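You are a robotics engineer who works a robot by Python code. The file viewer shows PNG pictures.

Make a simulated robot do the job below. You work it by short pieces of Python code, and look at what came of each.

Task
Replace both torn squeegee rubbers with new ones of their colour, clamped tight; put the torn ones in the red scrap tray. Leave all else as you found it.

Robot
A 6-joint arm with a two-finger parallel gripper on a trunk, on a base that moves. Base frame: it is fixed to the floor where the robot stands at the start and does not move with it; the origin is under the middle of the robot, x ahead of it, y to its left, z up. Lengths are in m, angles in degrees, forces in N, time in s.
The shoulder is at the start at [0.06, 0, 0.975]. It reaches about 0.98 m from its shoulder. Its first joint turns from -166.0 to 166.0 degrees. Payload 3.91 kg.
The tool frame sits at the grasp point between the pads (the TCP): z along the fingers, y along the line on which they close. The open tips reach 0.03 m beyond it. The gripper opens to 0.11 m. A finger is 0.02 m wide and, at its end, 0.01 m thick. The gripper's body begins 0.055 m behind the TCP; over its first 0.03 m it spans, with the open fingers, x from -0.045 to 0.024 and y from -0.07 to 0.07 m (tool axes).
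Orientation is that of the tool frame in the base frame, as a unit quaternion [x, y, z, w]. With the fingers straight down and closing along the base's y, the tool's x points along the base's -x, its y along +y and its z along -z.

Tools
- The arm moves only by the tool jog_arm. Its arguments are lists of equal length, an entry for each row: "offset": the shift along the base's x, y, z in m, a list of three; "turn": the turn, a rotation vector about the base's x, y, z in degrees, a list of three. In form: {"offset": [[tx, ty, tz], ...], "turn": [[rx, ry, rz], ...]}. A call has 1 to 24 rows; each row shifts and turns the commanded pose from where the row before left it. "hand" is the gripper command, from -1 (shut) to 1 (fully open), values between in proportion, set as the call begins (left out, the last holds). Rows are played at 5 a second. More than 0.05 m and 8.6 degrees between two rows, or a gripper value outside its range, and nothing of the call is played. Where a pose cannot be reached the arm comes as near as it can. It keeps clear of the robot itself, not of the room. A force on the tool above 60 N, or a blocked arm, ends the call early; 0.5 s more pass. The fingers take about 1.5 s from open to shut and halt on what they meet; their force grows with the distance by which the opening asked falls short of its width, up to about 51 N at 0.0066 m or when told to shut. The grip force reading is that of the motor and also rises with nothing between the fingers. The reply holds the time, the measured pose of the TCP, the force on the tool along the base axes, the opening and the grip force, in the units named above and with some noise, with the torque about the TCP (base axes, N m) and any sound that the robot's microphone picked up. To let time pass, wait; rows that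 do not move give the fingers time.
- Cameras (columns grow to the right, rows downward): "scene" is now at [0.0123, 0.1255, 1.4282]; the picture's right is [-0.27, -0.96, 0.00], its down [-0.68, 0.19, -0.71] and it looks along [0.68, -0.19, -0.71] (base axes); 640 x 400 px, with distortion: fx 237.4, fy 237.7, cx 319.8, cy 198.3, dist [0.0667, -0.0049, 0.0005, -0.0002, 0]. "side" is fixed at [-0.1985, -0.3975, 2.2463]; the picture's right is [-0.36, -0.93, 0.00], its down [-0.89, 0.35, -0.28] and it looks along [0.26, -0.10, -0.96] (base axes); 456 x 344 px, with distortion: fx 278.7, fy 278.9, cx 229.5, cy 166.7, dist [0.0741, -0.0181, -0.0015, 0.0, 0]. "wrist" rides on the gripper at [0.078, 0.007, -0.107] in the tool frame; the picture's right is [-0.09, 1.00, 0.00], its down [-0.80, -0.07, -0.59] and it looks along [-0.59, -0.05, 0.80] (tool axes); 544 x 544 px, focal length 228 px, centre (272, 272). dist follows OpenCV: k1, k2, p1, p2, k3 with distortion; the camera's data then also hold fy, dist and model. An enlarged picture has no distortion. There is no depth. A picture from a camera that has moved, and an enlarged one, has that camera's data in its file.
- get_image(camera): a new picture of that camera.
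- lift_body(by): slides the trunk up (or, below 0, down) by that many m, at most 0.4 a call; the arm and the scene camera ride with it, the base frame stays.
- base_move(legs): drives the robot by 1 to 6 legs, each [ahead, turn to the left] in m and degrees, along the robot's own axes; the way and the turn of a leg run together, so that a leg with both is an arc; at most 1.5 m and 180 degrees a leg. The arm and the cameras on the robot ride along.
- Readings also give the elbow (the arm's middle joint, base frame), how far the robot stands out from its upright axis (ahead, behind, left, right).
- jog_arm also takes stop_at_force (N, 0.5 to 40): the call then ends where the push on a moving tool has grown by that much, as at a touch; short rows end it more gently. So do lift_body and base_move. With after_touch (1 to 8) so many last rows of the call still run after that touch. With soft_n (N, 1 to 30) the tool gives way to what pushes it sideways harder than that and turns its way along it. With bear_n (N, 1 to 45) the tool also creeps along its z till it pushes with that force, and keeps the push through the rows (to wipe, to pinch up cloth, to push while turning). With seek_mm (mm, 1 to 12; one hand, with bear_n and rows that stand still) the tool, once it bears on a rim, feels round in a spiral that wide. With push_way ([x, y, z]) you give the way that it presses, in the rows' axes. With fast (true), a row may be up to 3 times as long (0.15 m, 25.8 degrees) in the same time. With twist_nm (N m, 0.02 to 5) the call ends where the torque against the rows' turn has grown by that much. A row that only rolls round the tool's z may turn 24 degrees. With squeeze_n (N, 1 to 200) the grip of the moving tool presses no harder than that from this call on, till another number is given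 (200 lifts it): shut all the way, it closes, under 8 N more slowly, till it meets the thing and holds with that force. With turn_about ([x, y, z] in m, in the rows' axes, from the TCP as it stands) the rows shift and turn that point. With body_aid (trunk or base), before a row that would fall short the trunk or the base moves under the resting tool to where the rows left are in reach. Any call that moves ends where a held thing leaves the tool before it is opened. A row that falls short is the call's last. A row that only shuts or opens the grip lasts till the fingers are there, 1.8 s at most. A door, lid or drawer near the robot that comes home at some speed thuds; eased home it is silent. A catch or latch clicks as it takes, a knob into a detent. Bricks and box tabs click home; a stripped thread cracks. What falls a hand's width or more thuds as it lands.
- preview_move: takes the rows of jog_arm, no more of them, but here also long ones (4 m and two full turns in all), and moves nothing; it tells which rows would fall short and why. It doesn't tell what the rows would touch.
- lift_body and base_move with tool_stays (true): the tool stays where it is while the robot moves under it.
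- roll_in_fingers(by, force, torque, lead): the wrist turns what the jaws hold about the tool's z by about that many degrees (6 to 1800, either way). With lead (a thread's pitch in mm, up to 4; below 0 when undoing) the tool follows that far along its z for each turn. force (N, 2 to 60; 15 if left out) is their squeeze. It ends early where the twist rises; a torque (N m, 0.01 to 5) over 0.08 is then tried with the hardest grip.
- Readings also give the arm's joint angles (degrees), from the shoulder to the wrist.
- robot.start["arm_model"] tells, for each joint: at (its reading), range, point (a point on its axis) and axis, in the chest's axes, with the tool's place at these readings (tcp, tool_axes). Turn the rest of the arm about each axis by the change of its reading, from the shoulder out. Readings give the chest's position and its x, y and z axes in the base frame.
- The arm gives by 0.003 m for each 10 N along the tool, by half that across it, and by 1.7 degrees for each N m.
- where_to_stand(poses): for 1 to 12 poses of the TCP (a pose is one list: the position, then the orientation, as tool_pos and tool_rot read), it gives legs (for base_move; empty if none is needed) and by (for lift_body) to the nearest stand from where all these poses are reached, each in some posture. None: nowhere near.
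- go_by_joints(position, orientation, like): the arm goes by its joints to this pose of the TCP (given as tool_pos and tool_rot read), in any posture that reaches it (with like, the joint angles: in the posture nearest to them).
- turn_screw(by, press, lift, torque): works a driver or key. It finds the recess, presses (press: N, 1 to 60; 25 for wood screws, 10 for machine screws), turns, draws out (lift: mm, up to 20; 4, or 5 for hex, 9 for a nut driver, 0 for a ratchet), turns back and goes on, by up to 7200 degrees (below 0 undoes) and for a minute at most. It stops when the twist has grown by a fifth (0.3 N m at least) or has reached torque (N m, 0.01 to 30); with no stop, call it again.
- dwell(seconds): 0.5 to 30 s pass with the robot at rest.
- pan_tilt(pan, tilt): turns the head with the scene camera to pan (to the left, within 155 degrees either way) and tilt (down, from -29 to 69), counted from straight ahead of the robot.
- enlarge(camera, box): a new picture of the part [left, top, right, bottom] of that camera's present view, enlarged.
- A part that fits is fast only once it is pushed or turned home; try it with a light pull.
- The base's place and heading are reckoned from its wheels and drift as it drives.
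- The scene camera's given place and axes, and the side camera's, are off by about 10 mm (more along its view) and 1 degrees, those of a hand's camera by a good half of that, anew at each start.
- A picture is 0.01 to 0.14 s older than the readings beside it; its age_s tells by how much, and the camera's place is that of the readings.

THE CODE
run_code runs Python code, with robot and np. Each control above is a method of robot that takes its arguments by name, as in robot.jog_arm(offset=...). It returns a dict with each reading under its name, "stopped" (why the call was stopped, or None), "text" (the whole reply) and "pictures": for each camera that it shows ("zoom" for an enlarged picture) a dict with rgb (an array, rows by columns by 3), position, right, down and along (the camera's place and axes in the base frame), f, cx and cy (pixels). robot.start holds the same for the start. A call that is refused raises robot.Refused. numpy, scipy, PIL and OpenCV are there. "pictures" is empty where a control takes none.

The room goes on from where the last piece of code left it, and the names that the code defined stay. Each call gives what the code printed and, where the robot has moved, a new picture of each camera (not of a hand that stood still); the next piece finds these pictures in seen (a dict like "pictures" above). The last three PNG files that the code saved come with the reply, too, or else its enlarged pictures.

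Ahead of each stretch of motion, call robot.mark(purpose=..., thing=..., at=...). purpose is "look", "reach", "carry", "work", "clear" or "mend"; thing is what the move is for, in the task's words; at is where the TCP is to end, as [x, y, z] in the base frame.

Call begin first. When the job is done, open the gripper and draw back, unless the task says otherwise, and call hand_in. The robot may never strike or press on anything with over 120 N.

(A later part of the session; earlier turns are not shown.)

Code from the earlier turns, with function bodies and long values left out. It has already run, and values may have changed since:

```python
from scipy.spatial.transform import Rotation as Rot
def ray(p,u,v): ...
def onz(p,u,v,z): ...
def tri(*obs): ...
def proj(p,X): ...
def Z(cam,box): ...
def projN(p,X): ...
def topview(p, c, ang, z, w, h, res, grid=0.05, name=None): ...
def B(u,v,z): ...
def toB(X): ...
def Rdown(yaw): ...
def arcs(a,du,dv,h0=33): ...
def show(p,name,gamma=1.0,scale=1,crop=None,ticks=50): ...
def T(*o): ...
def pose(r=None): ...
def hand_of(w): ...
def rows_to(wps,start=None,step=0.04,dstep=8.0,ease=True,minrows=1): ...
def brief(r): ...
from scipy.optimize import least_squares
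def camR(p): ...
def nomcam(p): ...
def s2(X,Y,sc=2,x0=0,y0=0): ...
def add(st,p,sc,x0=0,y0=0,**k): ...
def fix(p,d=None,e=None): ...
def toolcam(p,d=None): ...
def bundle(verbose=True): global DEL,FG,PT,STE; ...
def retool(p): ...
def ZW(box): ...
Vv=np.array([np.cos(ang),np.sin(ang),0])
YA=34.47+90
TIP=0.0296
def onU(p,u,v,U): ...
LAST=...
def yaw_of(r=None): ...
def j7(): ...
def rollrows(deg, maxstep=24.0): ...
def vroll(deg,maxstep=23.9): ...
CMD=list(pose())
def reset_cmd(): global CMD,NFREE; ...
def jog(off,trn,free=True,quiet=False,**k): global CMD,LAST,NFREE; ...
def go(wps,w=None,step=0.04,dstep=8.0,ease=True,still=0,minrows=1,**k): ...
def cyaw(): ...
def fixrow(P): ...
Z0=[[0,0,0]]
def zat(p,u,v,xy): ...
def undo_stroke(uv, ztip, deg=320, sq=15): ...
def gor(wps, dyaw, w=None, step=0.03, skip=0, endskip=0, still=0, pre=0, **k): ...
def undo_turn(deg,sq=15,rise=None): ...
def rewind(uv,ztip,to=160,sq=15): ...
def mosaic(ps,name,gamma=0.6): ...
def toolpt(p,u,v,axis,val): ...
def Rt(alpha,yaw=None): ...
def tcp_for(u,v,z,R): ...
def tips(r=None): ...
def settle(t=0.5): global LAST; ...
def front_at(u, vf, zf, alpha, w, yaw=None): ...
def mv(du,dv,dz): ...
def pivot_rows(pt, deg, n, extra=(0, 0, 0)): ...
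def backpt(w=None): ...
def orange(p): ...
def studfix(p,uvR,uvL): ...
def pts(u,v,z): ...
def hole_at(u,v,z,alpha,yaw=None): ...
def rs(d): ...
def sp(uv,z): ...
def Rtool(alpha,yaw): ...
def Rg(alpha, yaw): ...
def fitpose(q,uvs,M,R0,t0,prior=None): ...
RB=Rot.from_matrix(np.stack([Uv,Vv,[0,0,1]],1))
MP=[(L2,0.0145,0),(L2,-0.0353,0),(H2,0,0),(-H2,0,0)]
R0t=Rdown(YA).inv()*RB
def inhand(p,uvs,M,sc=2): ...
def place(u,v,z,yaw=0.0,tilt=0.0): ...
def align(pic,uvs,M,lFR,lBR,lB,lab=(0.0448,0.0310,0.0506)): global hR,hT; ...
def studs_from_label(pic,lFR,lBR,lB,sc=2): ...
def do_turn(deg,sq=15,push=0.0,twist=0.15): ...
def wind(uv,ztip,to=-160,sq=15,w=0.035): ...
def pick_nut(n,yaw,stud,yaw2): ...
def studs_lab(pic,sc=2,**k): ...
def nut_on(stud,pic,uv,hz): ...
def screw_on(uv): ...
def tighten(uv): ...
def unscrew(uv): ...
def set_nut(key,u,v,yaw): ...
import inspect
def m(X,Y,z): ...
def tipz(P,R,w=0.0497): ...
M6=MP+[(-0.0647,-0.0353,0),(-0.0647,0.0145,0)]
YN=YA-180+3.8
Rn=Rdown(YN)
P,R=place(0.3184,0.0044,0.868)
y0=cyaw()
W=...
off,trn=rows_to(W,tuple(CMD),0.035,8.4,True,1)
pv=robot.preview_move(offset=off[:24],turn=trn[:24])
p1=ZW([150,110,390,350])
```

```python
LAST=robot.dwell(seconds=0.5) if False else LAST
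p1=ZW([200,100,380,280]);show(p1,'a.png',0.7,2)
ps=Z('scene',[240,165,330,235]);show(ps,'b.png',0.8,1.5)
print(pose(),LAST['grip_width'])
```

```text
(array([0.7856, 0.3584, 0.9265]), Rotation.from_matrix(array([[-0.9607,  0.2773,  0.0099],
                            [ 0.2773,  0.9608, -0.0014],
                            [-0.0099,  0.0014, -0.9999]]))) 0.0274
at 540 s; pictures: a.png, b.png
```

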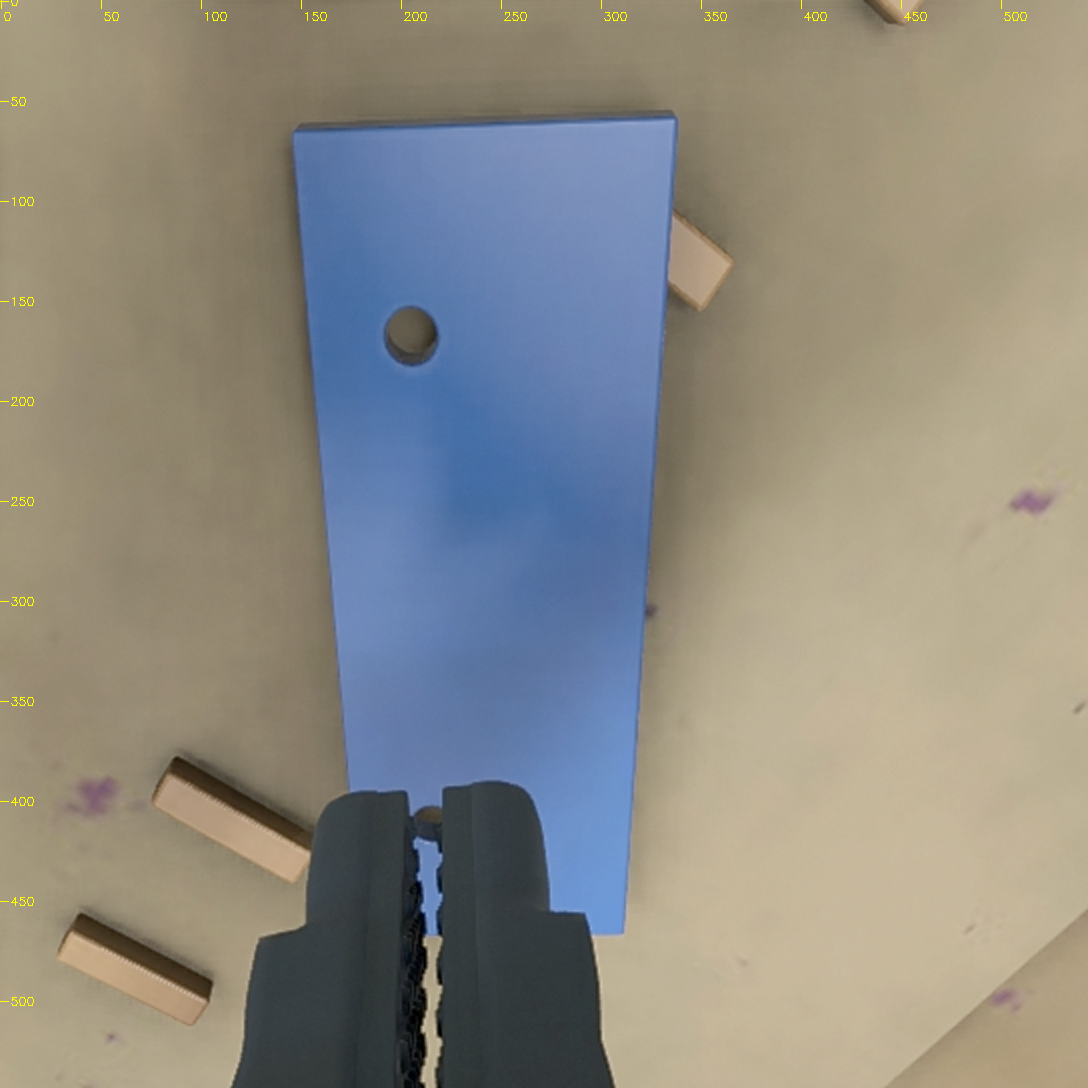

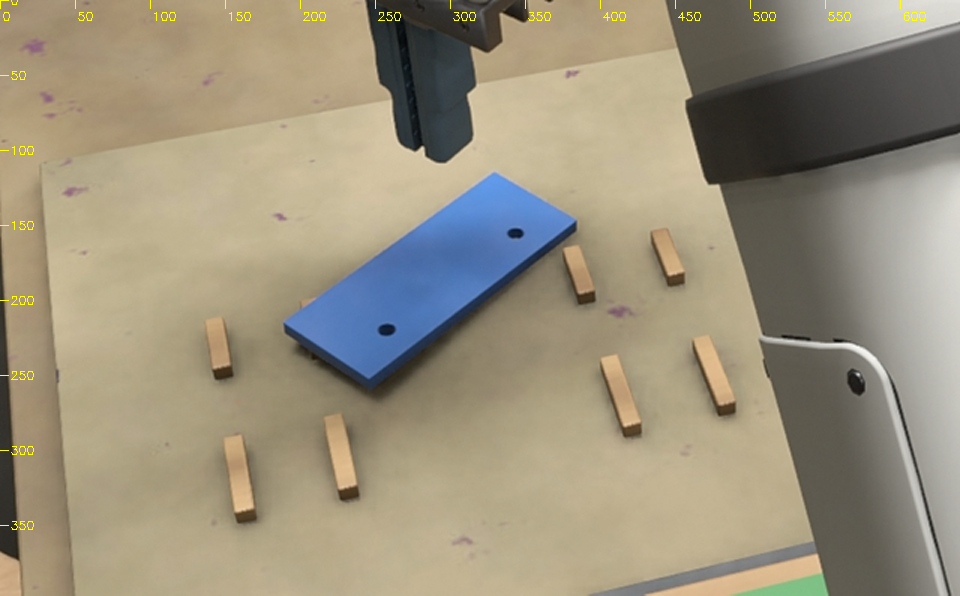

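```python
q=fix(p1)
uv=[s2(*a) for a in [(294,131),(677,118),(411,336),(430,823),(623,933)]]
M5=MP+[(-0.0647,-0.0353,0)]
R0=Rot.from_euler('z',220,degrees=True)*RB
t,R,res=fitpose(q,uv,M5,R0,B(0.06,0.26,0.82));print(toB(t)*1000,(RB.inv()*R).as_euler('ZYX',degrees=True),res)
COR=[(0.0647,0.0145),(0.0647,-0.0353),(-0.0647,-0.0353),(-0.0647,0.0145)]
for c in COR: print(np.round(toB(t+R.apply([c[0],c[1],-0.007]))*1000,1))
print('rest end',m(718,285,0.8175),m(733,263,0.8175),m(703,309,0.8175))
print('other rests',m(163,783,0.8175),m(305,862,0.8175),m(68,943,0.8175),m(200,1008,0.8175))
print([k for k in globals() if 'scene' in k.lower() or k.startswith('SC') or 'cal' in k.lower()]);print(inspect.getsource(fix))
```

```text
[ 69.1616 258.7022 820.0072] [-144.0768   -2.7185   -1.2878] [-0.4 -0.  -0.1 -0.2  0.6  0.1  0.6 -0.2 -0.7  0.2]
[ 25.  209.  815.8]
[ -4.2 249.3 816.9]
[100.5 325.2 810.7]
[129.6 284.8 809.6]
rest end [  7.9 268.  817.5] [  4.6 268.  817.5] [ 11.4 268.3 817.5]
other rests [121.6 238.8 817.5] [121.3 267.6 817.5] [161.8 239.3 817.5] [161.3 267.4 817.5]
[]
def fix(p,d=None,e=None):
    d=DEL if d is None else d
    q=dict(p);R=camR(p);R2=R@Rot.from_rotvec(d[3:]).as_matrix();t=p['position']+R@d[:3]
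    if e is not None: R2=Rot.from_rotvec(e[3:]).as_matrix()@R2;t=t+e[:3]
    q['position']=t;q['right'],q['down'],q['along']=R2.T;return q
at 540 s; pictures: none, as the robot has not moved
```

```python
def f(x):
    R=Rot.from_rotvec(Vv*np.radians(3.7))*Rot.from_euler('z',x[3],degrees=True)*RB
    return (projN(q,R.apply(np.array(M5))+x[:3])-np.array(uv)).ravel()
s=least_squares(f,np.r_[t,-144.0],x_scale=[0.001]*3+[1]);print(toB(s.x[:3])*1000,s.x[3],np.round(s.fun,1))
Rw=Rot.from_rotvec(Vv*np.radians(3.2))*Rot.from_euler('z',s.x[3],degrees=True)*RB
tw=(s.x[:3]+t)/2
for c in COR: print(np.round(toB(tw+Rw.apply([c[0],c[1],-0.007]))*1000,1))
Rg_=Rw*R0t.inv()
tipmid=tw+Rw.apply([0,-0.0104,-0.0055]);Pg=tipmid-Rg_.apply([0,0,TIP]);print('tips',toB(tipmid)*1000,'tool z',Rg_.apply([0,0,1]),'rot from now',np.degrees((Rg_*CMD[1].inv()).as_rotvec()))
print(toB(CMD[0])*1000)
```

```text
[ 69.1377 258.6781 819.9797] -144.09263780886056 [-0.6 -0.1  0.1  0.   0.5  0.2  0.7 -0.6 -0.5  0.4]
[ 24.9 209.  815.5]
[ -4.2 249.3 817.1]
[100.4 325.2 811.2]
[129.6 284.9 809.6]
tips [ 62.7528 267.1138 814.8425] tool z [-0.0316  0.046  -0.9984] rot from now [ 2.755   2.2084 -3.4056]
[ 72.0853 261.0657 925.2   ]
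at 540 s; pictures: none, as the robot has not moved
```

```python
robot.mark(purpose='mend',thing='new blue rubber',at=list(Pg))
go([(Pg-Rg_.apply([0,0,0.018]),Rg_)],w=0.061,step=0.011,still=1,squeeze_n=200);tips()
p1=ZW([130,100,410,380]);show(p1,'a.png',0.8,2)
```

```text
t 541.6 B [0.0643 0.2684 0.8629] yaw -19.8 tiltUV -3.2 0.4 F [-0.2  0.  -1.2] M [-0.04  0.   -0.01] w 0.0615 gf 0.0 stop None
   > joints allow a turn about the tool's z of: [110.0, -230.0]
front tip [ 80.5 243.6 832.2] back tip [ 44.7 293.5 834.5]
at 542 s; pictures: scene, wrist, side, a.png
```

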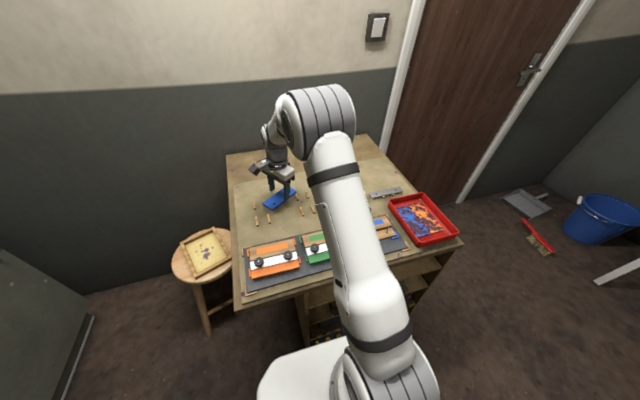

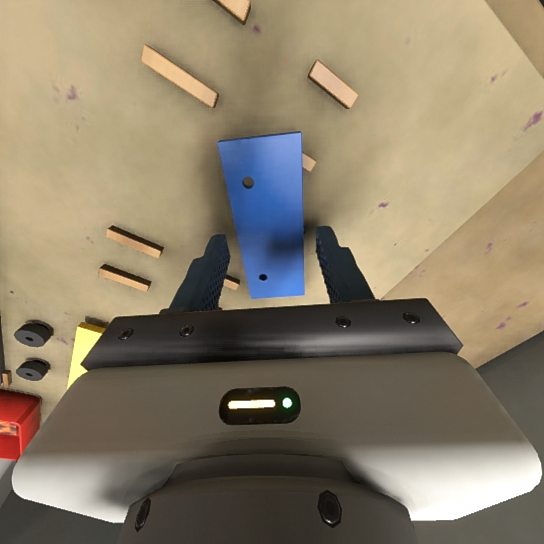

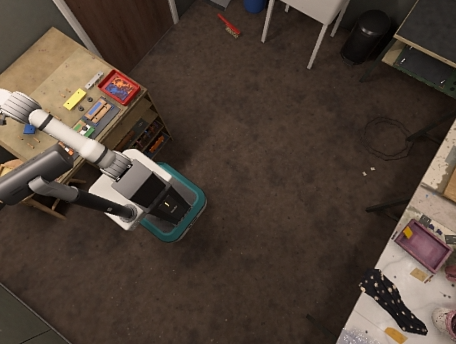

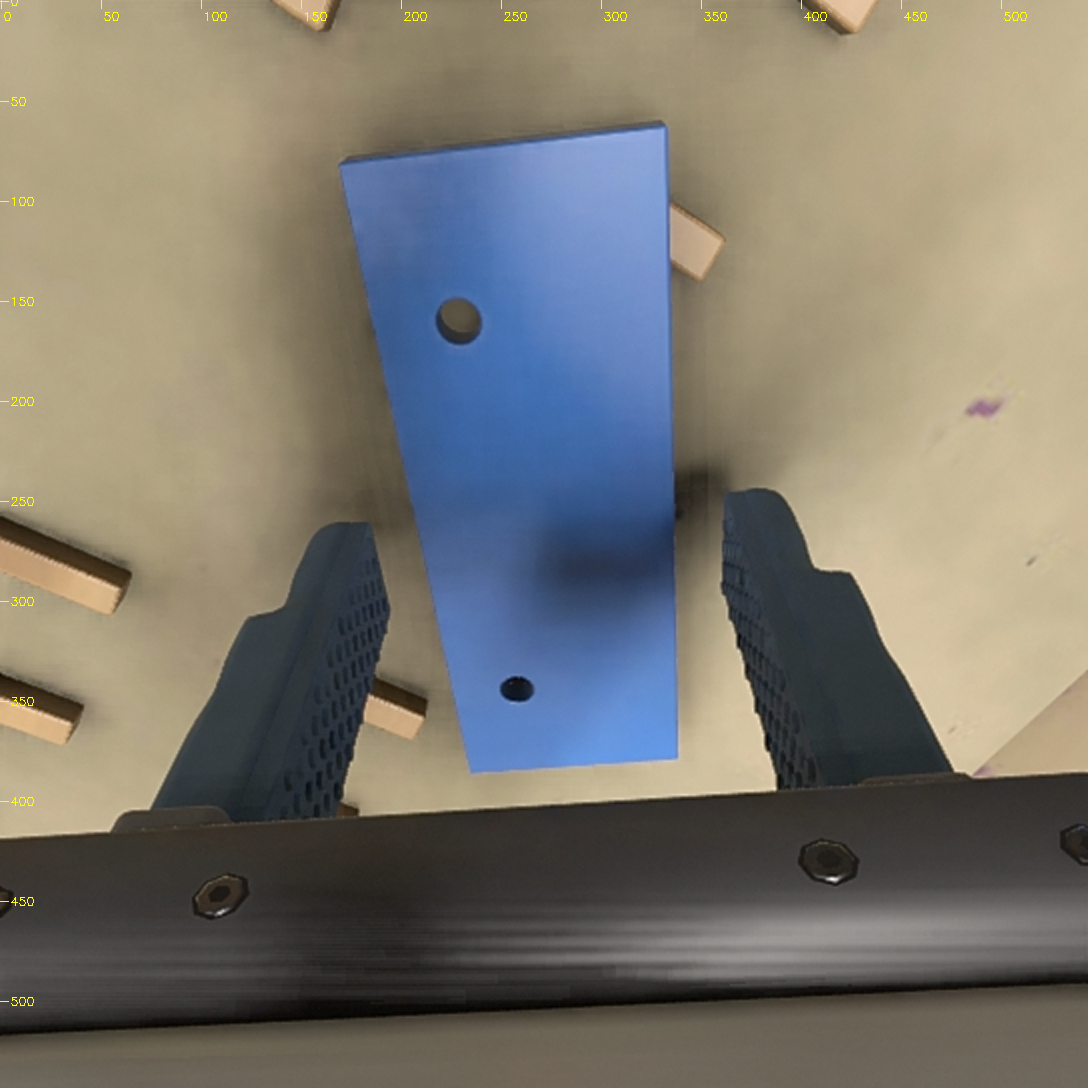

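```python
uv=[s2(*a) for a in [(340,165),(666,126),(459,321),(517,688),(678,758),(470,773)]]
tc,Rc,res=fitpose(toolcam(p1),uv,M6,R0t,np.array([0,-0.01,0.042]));print(tc*1000,np.degrees((R0t.inv()*Rc).as_rotvec()),res)
cen=tc+Rc.apply([0,-0.0104,0]);print('centre top in tool',cen*1000)
d=cen-np.array([0,0,TIP-0.0055]);print('shift',d*1000)
assert np.abs(d[:2]).max()<0.004 and 0.012<d[2]<0.024
Pn=CMD[0]+CMD[1].apply(d)
go([(Pn,None)],step=0.006,still=1,quiet=True)
jog(Z0*3,Z0*3,hand=-1,squeeze_n=16,free=False);tips()
p1=ZW([130,100,410,380]);show(p1,'a.png',0.8,2)
```

```text
[ -1.0957 -11.6163  43.4201] [ 0.1401 -0.4983  0.4301] [-0.2 -0.5 -0.2  0.3  0.3  0.2  0.2  0.  -0.2 -0.   0.2  0.1]
centre top in tool [-1.0175 -1.2166 43.4452]
shift [-1.0175 -1.2166 19.3452]
t 544.6 B [0.064  0.2675 0.8442] yaw -19.8 tiltUV -3.2 0.4 F [ 0.7 -0.6  0.8] M [-0.01  0.03  0.01] w 0.0493 gf 14.8 stop None
   > mean force: [0.06, -0.09, -0.1]
   > joints allow a turn about the tool's z of: [110.0, -230.0]
front tip [ 76.7 247.7 813.7] back tip [ 48.  287.7 815.6]
at 545 s; pictures: scene, wrist, side, a.png
```

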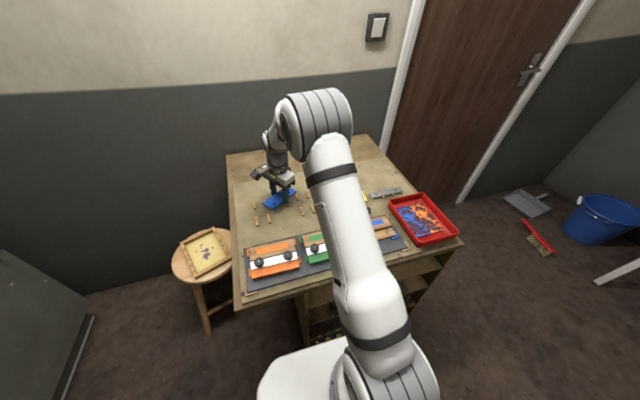

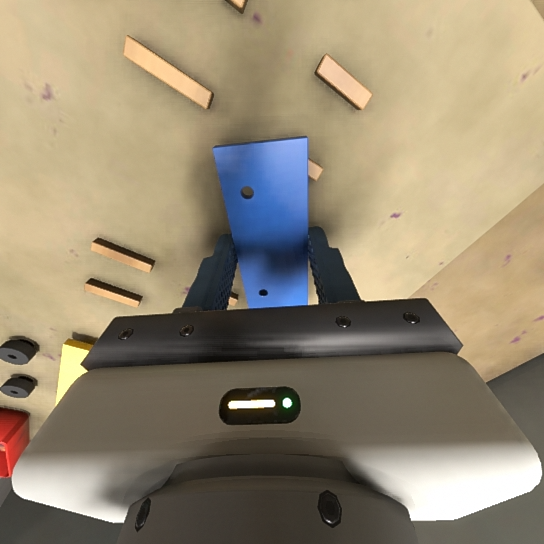

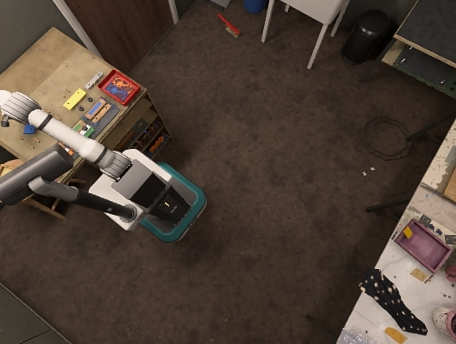

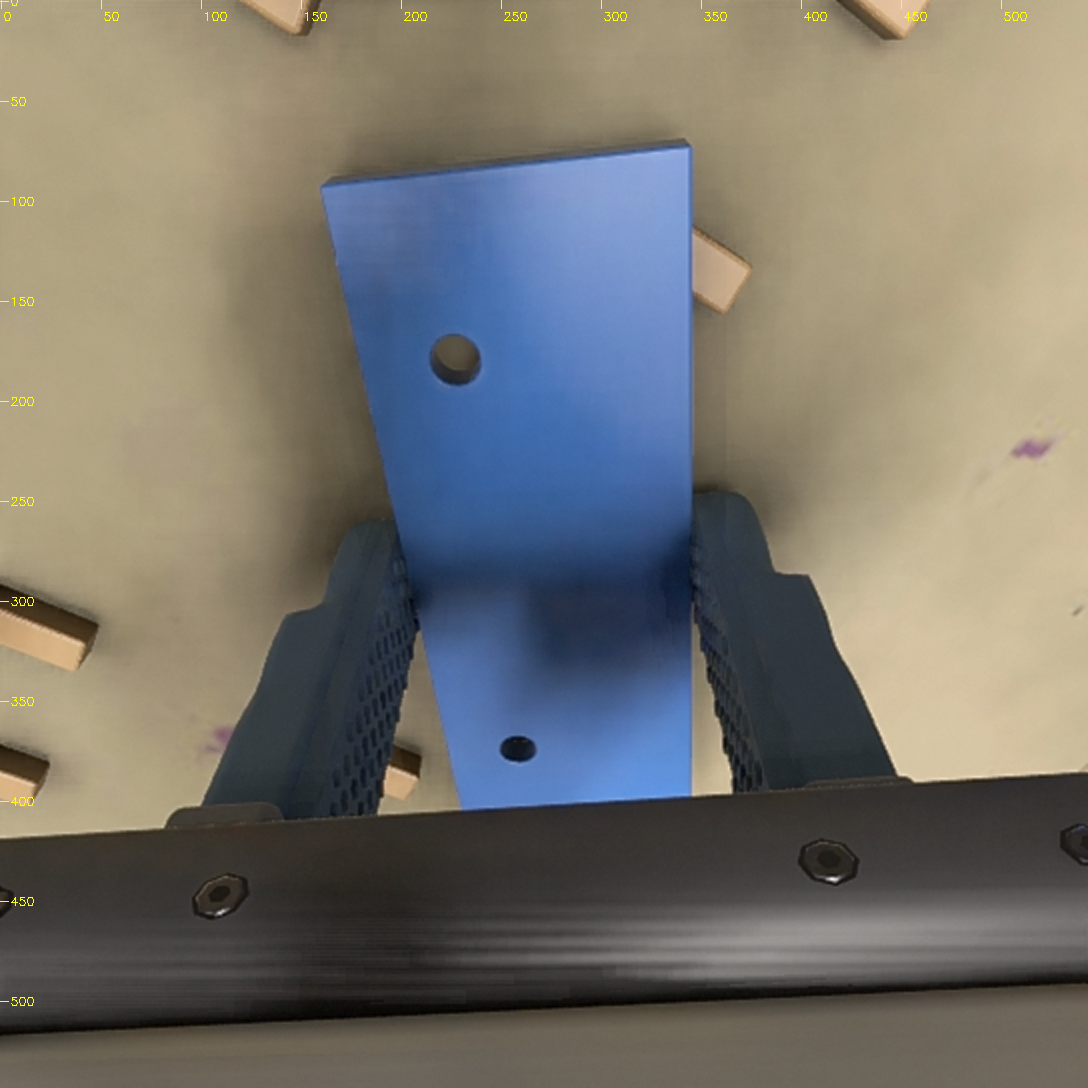

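```python
hT,hR=inhand(p1,[(321,186),(690,147),(455,359),(518,749)],MP)
robot.mark(purpose='carry',thing='new blue rubber',at=list(place(0.3184,0.0044,0.843)[0]))
y0=cyaw()
go([(CMD[0]+np.array([0,0,0.02]),Rdown(y0))],step=0.005,still=2);tips()
p2=ZW([130,100,410,380]);show(p2,'a.png',0.8,2)
```

```text
in hand [ -1.4459 -10.7493  23.6671] [-0.0424 -0.2546  0.1209] [ 0.  -0.1 -0.2 -0.3  0.4  0.5 -0.3 -0.1 -0.1]
t 546.3 B [0.0641 0.2659 0.8641] yaw -19.9 tiltUV -0.4 -0.2 F [ 0.   1.3 -1. ] M [-0.01 -0.03 -0.03] w 0.0493 gf 15.0 stop None
   > mean force: [0.11, 0.15, -0.59]
   > joints allow a turn about the tool's z of: [110.0, -230.0]
front tip [ 78.3 245.7 834.5] back tip [ 49.6 285.8 834.5]
at 546 s; pictures: scene, wrist, side, a.png
```

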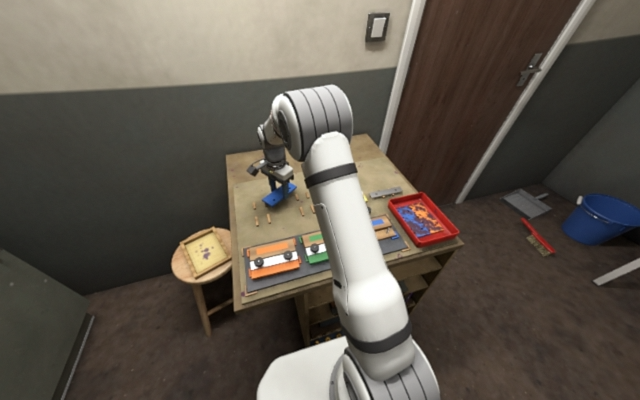

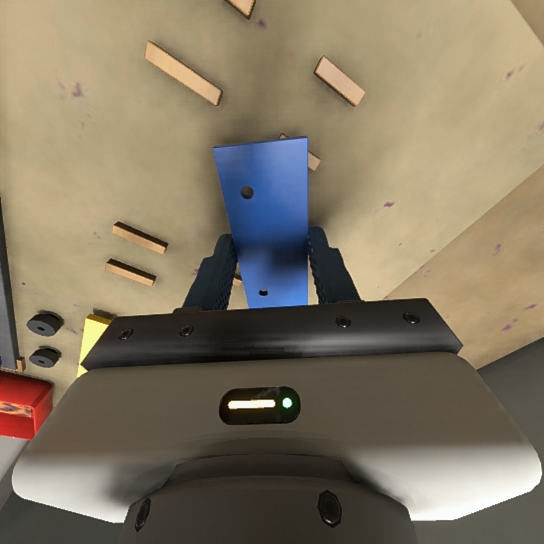

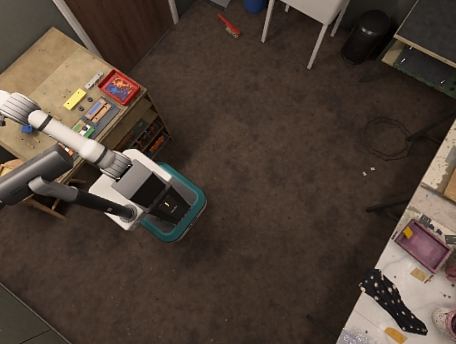

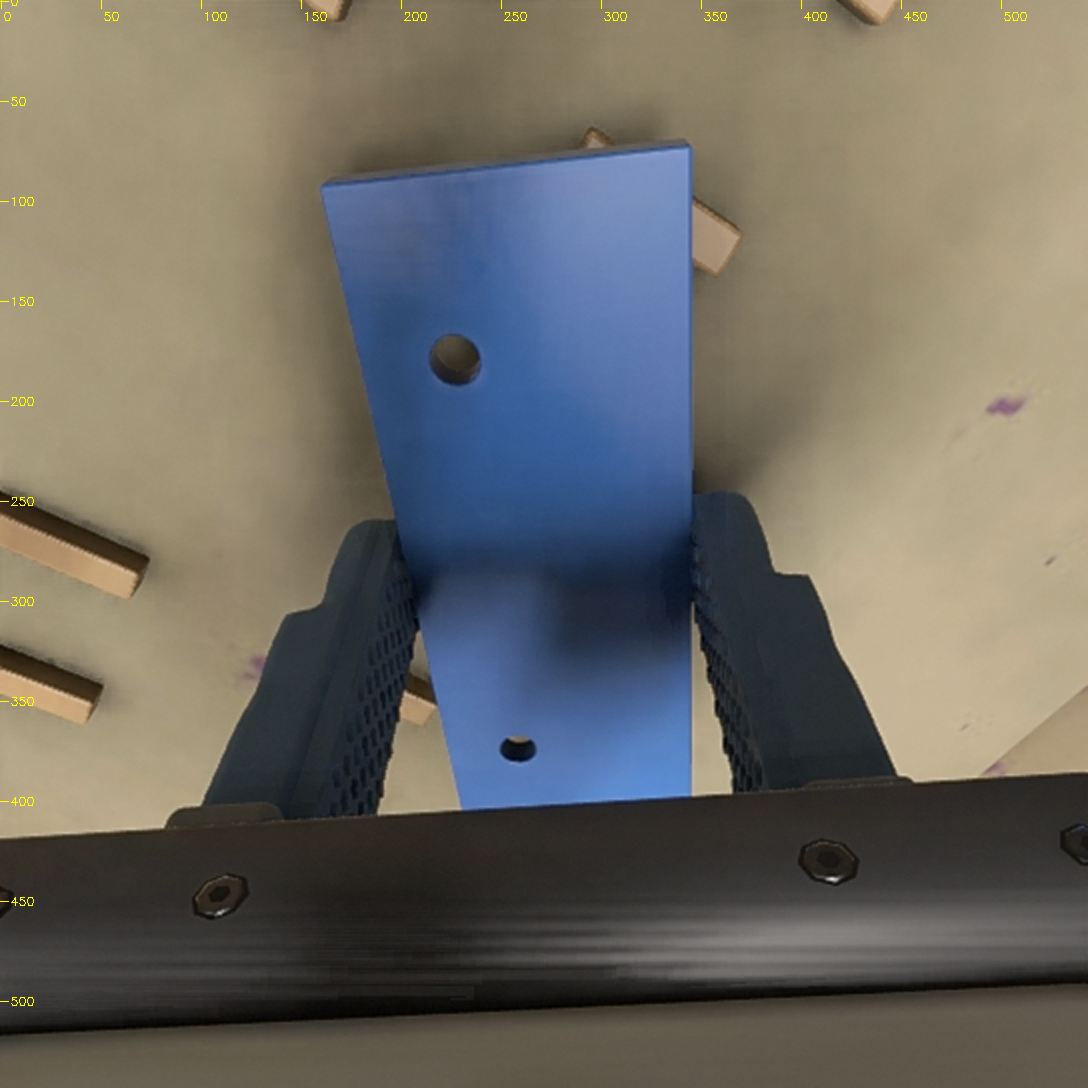

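```python
P,R=place(0.3184,0.0044,0.868);y0=cyaw();dy=YA-y0
W=[(B(0.12,0.215,0.853+TIP),Rdown(y0+0.25*dy)),(B(0.22,0.13,0.868+TIP),Rdown(y0+0.6*dy)),(B(0.295,0.035,0.874+TIP),Rdown(y0+0.92*dy)),(P+np.array(mv(-0.002,0.003,0.007)),Rdown(YA-1)),(P,R)]
off,trn=rows_to(W,tuple(CMD),0.02,7,True,1);print(len(off),np.abs(np.array(trn)).max(),np.linalg.norm(off,axis=1).max())
if len(off)>23:
    off,trn=rows_to(W,tuple(CMD),0.024,7.8,True,1);print(len(off))
pv=robot.preview_move(offset=off[:24],turn=trn[:24]);print(pv['text'][:300])
if 'every row' in pv['text'] and len(off)<=24:
    jog(off+Z0*(24-len(off)>0),trn+Z0*(24-len(off)>0));tips()
    settle(0.5)
    p1=ZW([150,110,390,350]);show(p1,'a.png',0.7,2)
```

```text
23 6.874727236805862 0.019642077819445325
every row is in reach
t 551.5 B [ 0.3197 -0.0063  0.8917] yaw 124.5 tiltUV -0.3 -0.0 F [-0.4  0.4 -0.4] M [-0.04 -0.01  0.01] w 0.0493 gf 15.3 stop None
   > joints allow a turn about the tool's z of: [290.0, -50.0]
front tip [319.6 -31.  862.1] back tip [319.6  18.3 862.1]
t 552.0 B [ 0.3197 -0.0062  0.892 ] yaw 124.3 tiltUV -0.3 -0.0 F [-0.3  0.1 -0.5] M [ 0.02  0.01 -0.02] w 0.0493 gf 14.7 stop None
   > mean force: [0.17, 0.19, -0.27]
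at 552 s; pictures: scene, wrist, side, a.png
```

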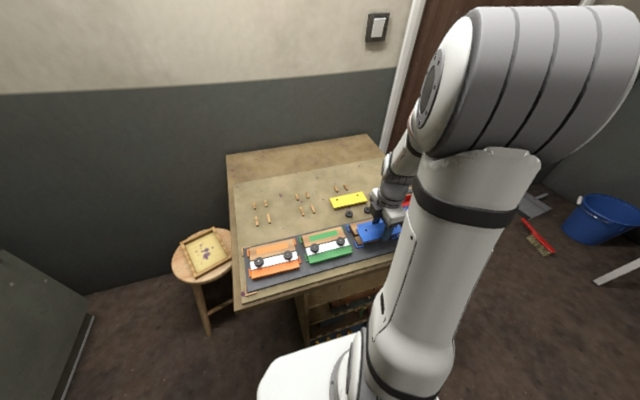

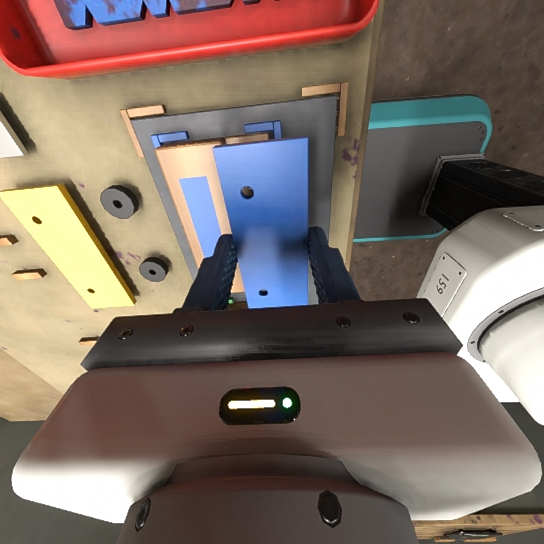

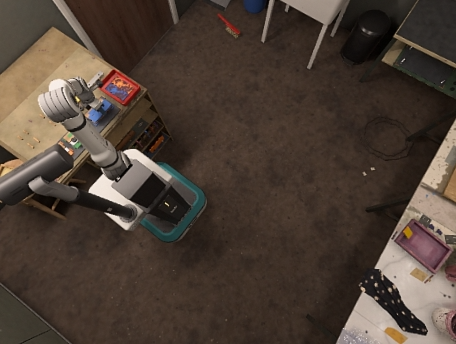

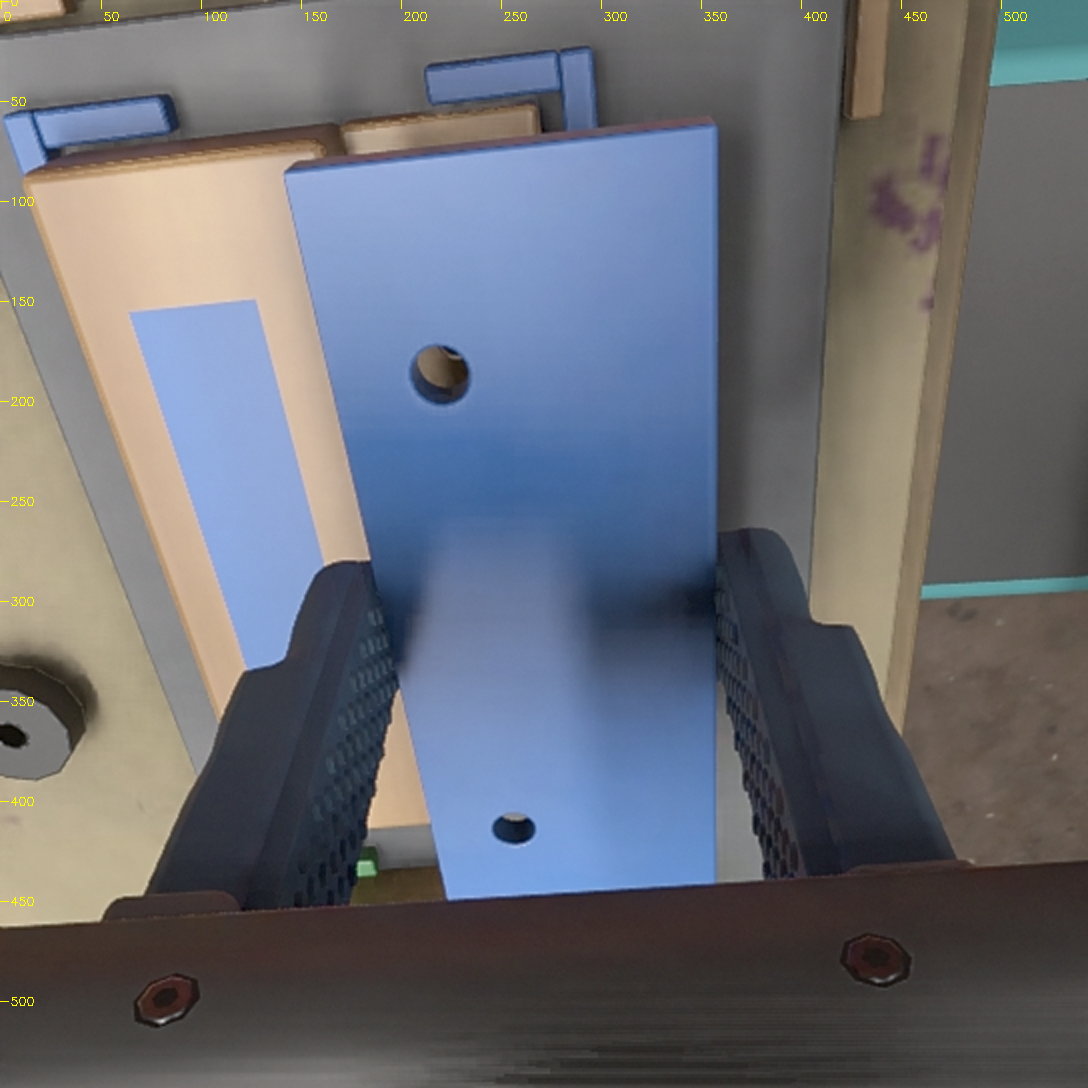

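```python
d,dyaw=align(p1,[(285,173),(716,126),(441,375),(514,828)],MP,(256,300),(130,313),(246,668));print(d*1000,dyaw)
```

```text
in hand [ -1.5184 -10.5613  23.5825] [-0.0144 -0.5117  0.1352] [-0.2 -0.3 -0.3  0.1  0.6  0.3 -0.  -0.  -0. ]
studs [317.7147   3.897  838.6   ] -0.004245281375132002 holes [318.1001   4.3631 868.4235] -0.02791490322593907 cmd-meas [ 0.1614 -0.1589 -0.3308]
[-0.3855 -0.4661] 0.02366962185080707
at 552 s; pictures: none, as the robot has not moved
```

```python
robot.mark(purpose='work',thing='new blue rubber',at=list(B(0.3195,-0.0066,0.839+TIP)))
jog([mv(d[0]*0.8,d[1]*0.6,-0.002)]+[mv(0,0,-0.003)]*7,Z0*8,stop_at_force=4,free=False);tips()
p1=ZW([150,110,390,350]);show(p1,'a.png',0.7,1.5)
```

```text
t 554.0 B [ 0.3202 -0.0052  0.8685] yaw 124.3 tiltUV -0.3 -0.0 F [ 0.6 -1.  -0.4] M [ 0.02 -0.    0.01] w 0.0493 gf 15.2 stop None
   > joints allow a turn about the tool's z of: [290.0, -50.0]
front tip [320.  -29.9 838.9] back tip [320.2  19.4 838.9]
at 554 s; pictures: scene, wrist, side, a.png
```

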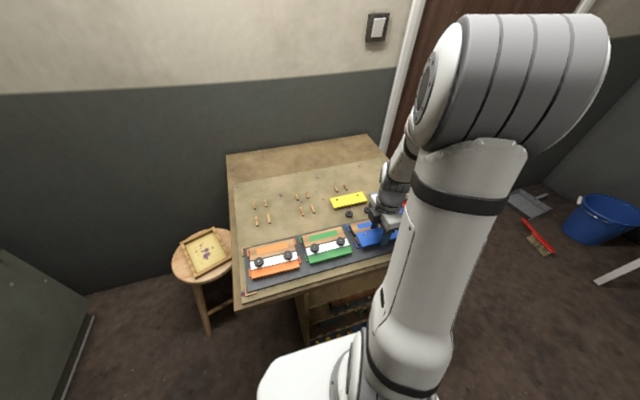

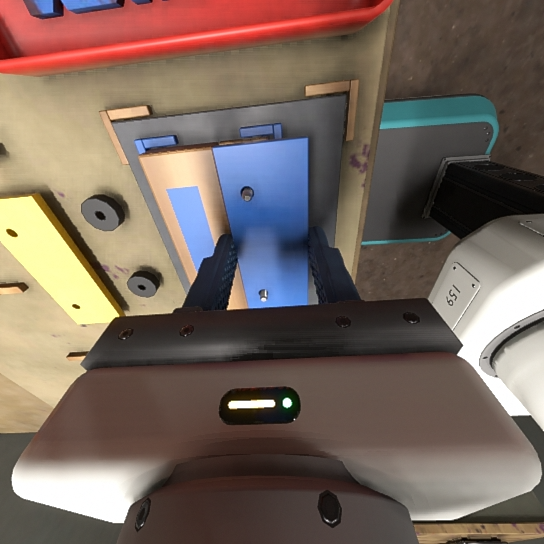

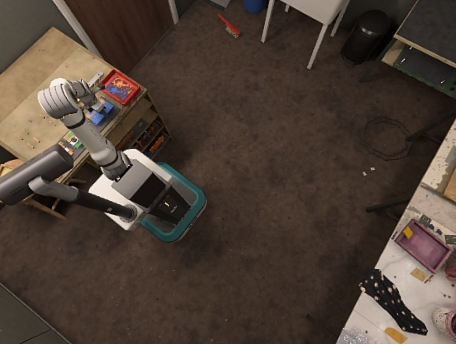

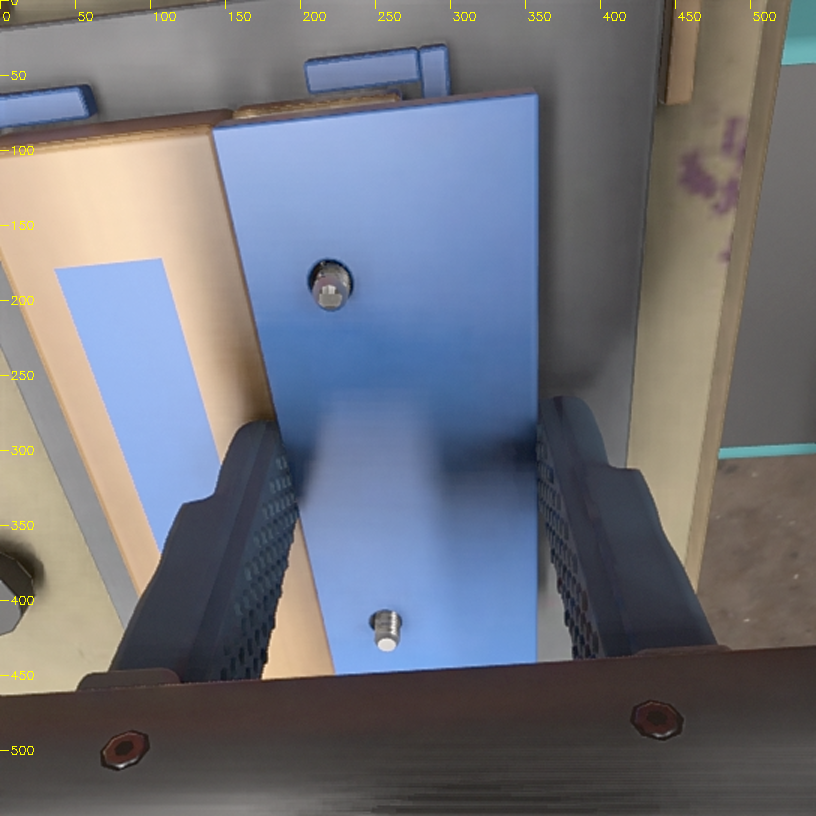

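```python
robot.mark(purpose='clear',thing='new blue rubber',at=list(B(0.3195,-0.0066,0.85+TIP)))
jog(Z0*3,Z0*3,hand=hand_of(0.057),squeeze_n=200);tips()
p1=ZW([150,110,390,350]);show(p1,'a.png',0.7,2)
ps=Z('scene',[335,205,405,260]);show(ps,'b.png',0.8,1.5)
```

```text
t 554.9 B [ 0.3203 -0.0052  0.8684] yaw 124.3 tiltUV -0.3 -0.0 F [ 0.  -0.6  0. ] M [ 0.05  0.   -0.02] w 0.0573 gf 0.1 stop None
   > mean force: [0.09, -0.3, -0.1]
   > joints allow a turn about the tool's z of: [290.0, -50.0]
front tip [320.1 -33.8 838.8] back tip [320.2  23.5 838.8]
at 555 s; pictures: scene, wrist, side, a.png, b.png
```

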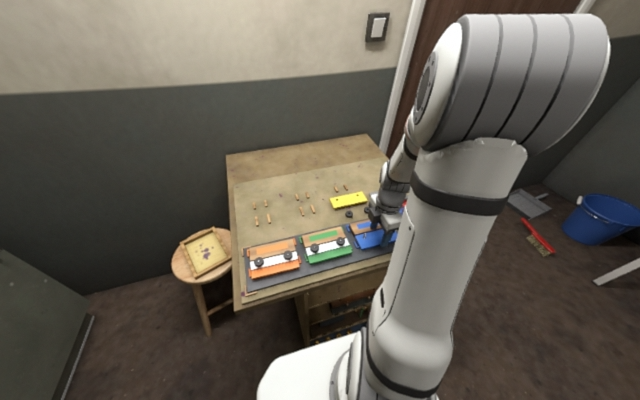

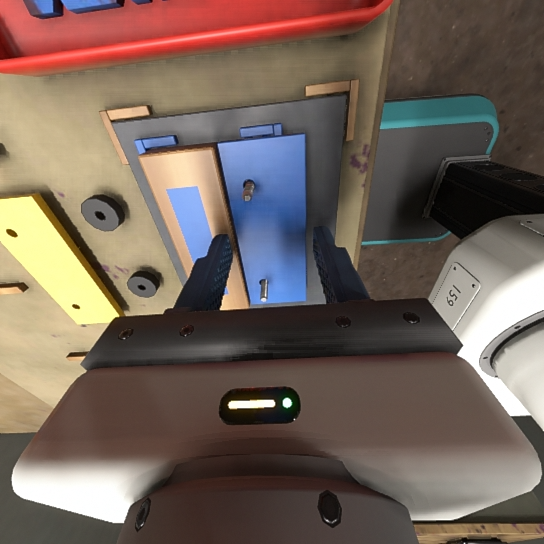

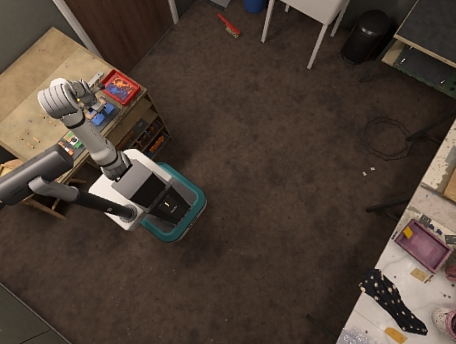

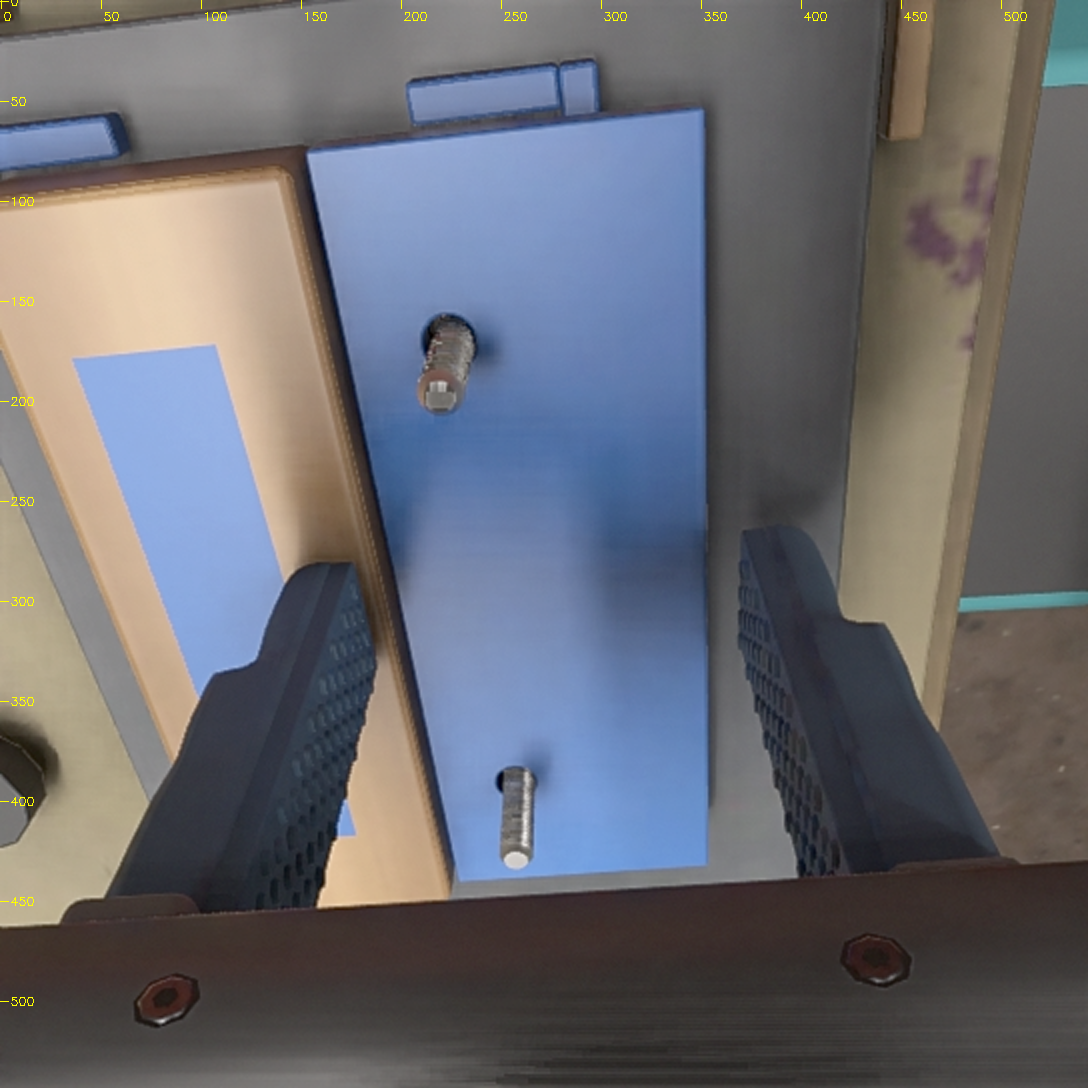

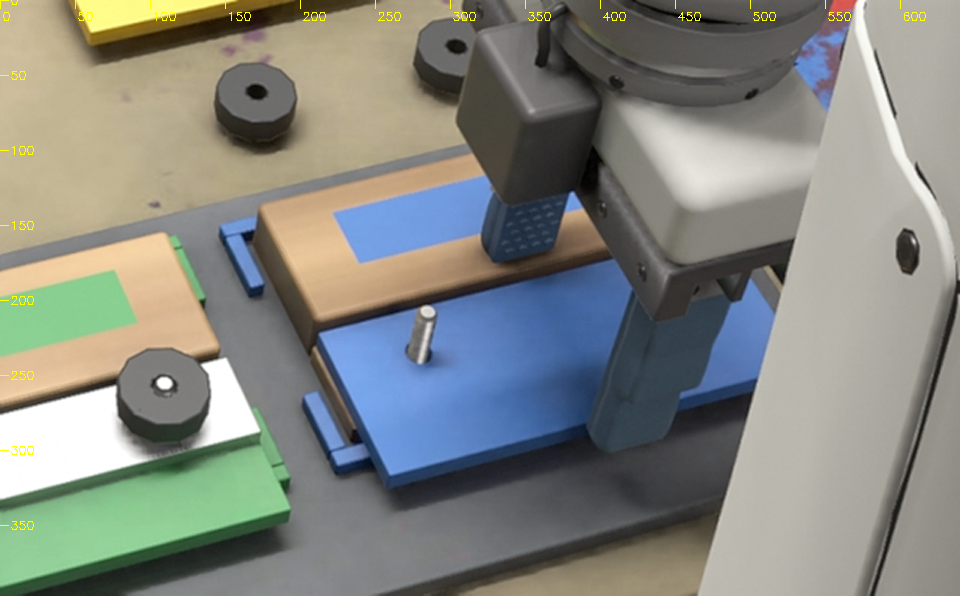

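```python
q=fix(p1)
uv=[s2(*a) for a in [(308,152),(704,109),(449,339),(516,779),(708,864),(459,881)]]
t,R,res=fitpose(q,uv,M6,RB,B(0.318,0.004,0.833));print('rubber',toB(t)*1000,np.degrees((RB.inv()*R).as_rotvec()),res)
print('studs',m(440,394,0.8533),m(516,859,0.8533));studs_lab(p1,FR=(217,346),BR=(73,359),FL=(356,835))
print('stops',m(560,66,0.8225))
Rb=Rdown(YA);PB=B(0.4512,0.1790,0.8184+TIP)
robot.mark(purpose='reach',thing='clamp bar of the blue squeegee',at=list(PB))
go([(B(0.322,0.0,0.866+TIP),Rb),(B(0.345,0.04,0.872+TIP),Rb),(B(0.44,0.165,0.858+TIP),Rb),(PB+[0,0,0.018],Rb)],w=0.038,step=0.03,still=2);tips()
p1=ZW([150,110,390,350]);show(p1,'a.png',0.9,2)
```

```text
rubber [319.041    5.3578 831.4873] [-0.0676  0.2777 -0.09  ] [-0.1 -0.7 -0.7 -0.4  1.   1.1  0.1  0.3 -0.3  0.1 -0.1 -0.4]
studs [358.9   4.9 853.3] [279.6   4.7 853.3]
label fit [318.7444   4.6924] 0.0983508101724486 res 0.36
stops [389.1 -12.8 822.5]
t 557.5 B [0.4517 0.1786 0.8656] yaw 124.3 tiltUV -0.2 -0.1 F [-0.2  0.4 -0.5] M [ 0.02 -0.01  0.01] w 0.0382 gf 0.1 stop None
   > mean force: [0.43, -0.34, -0.34]
   > joints allow a turn about the tool's z of: [290.0, -50.0]
front tip [451.5 159.5 836. ] back tip [451.6 197.7 836. ]
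at 558 s; pictures: scene, wrist, side, a.png
```

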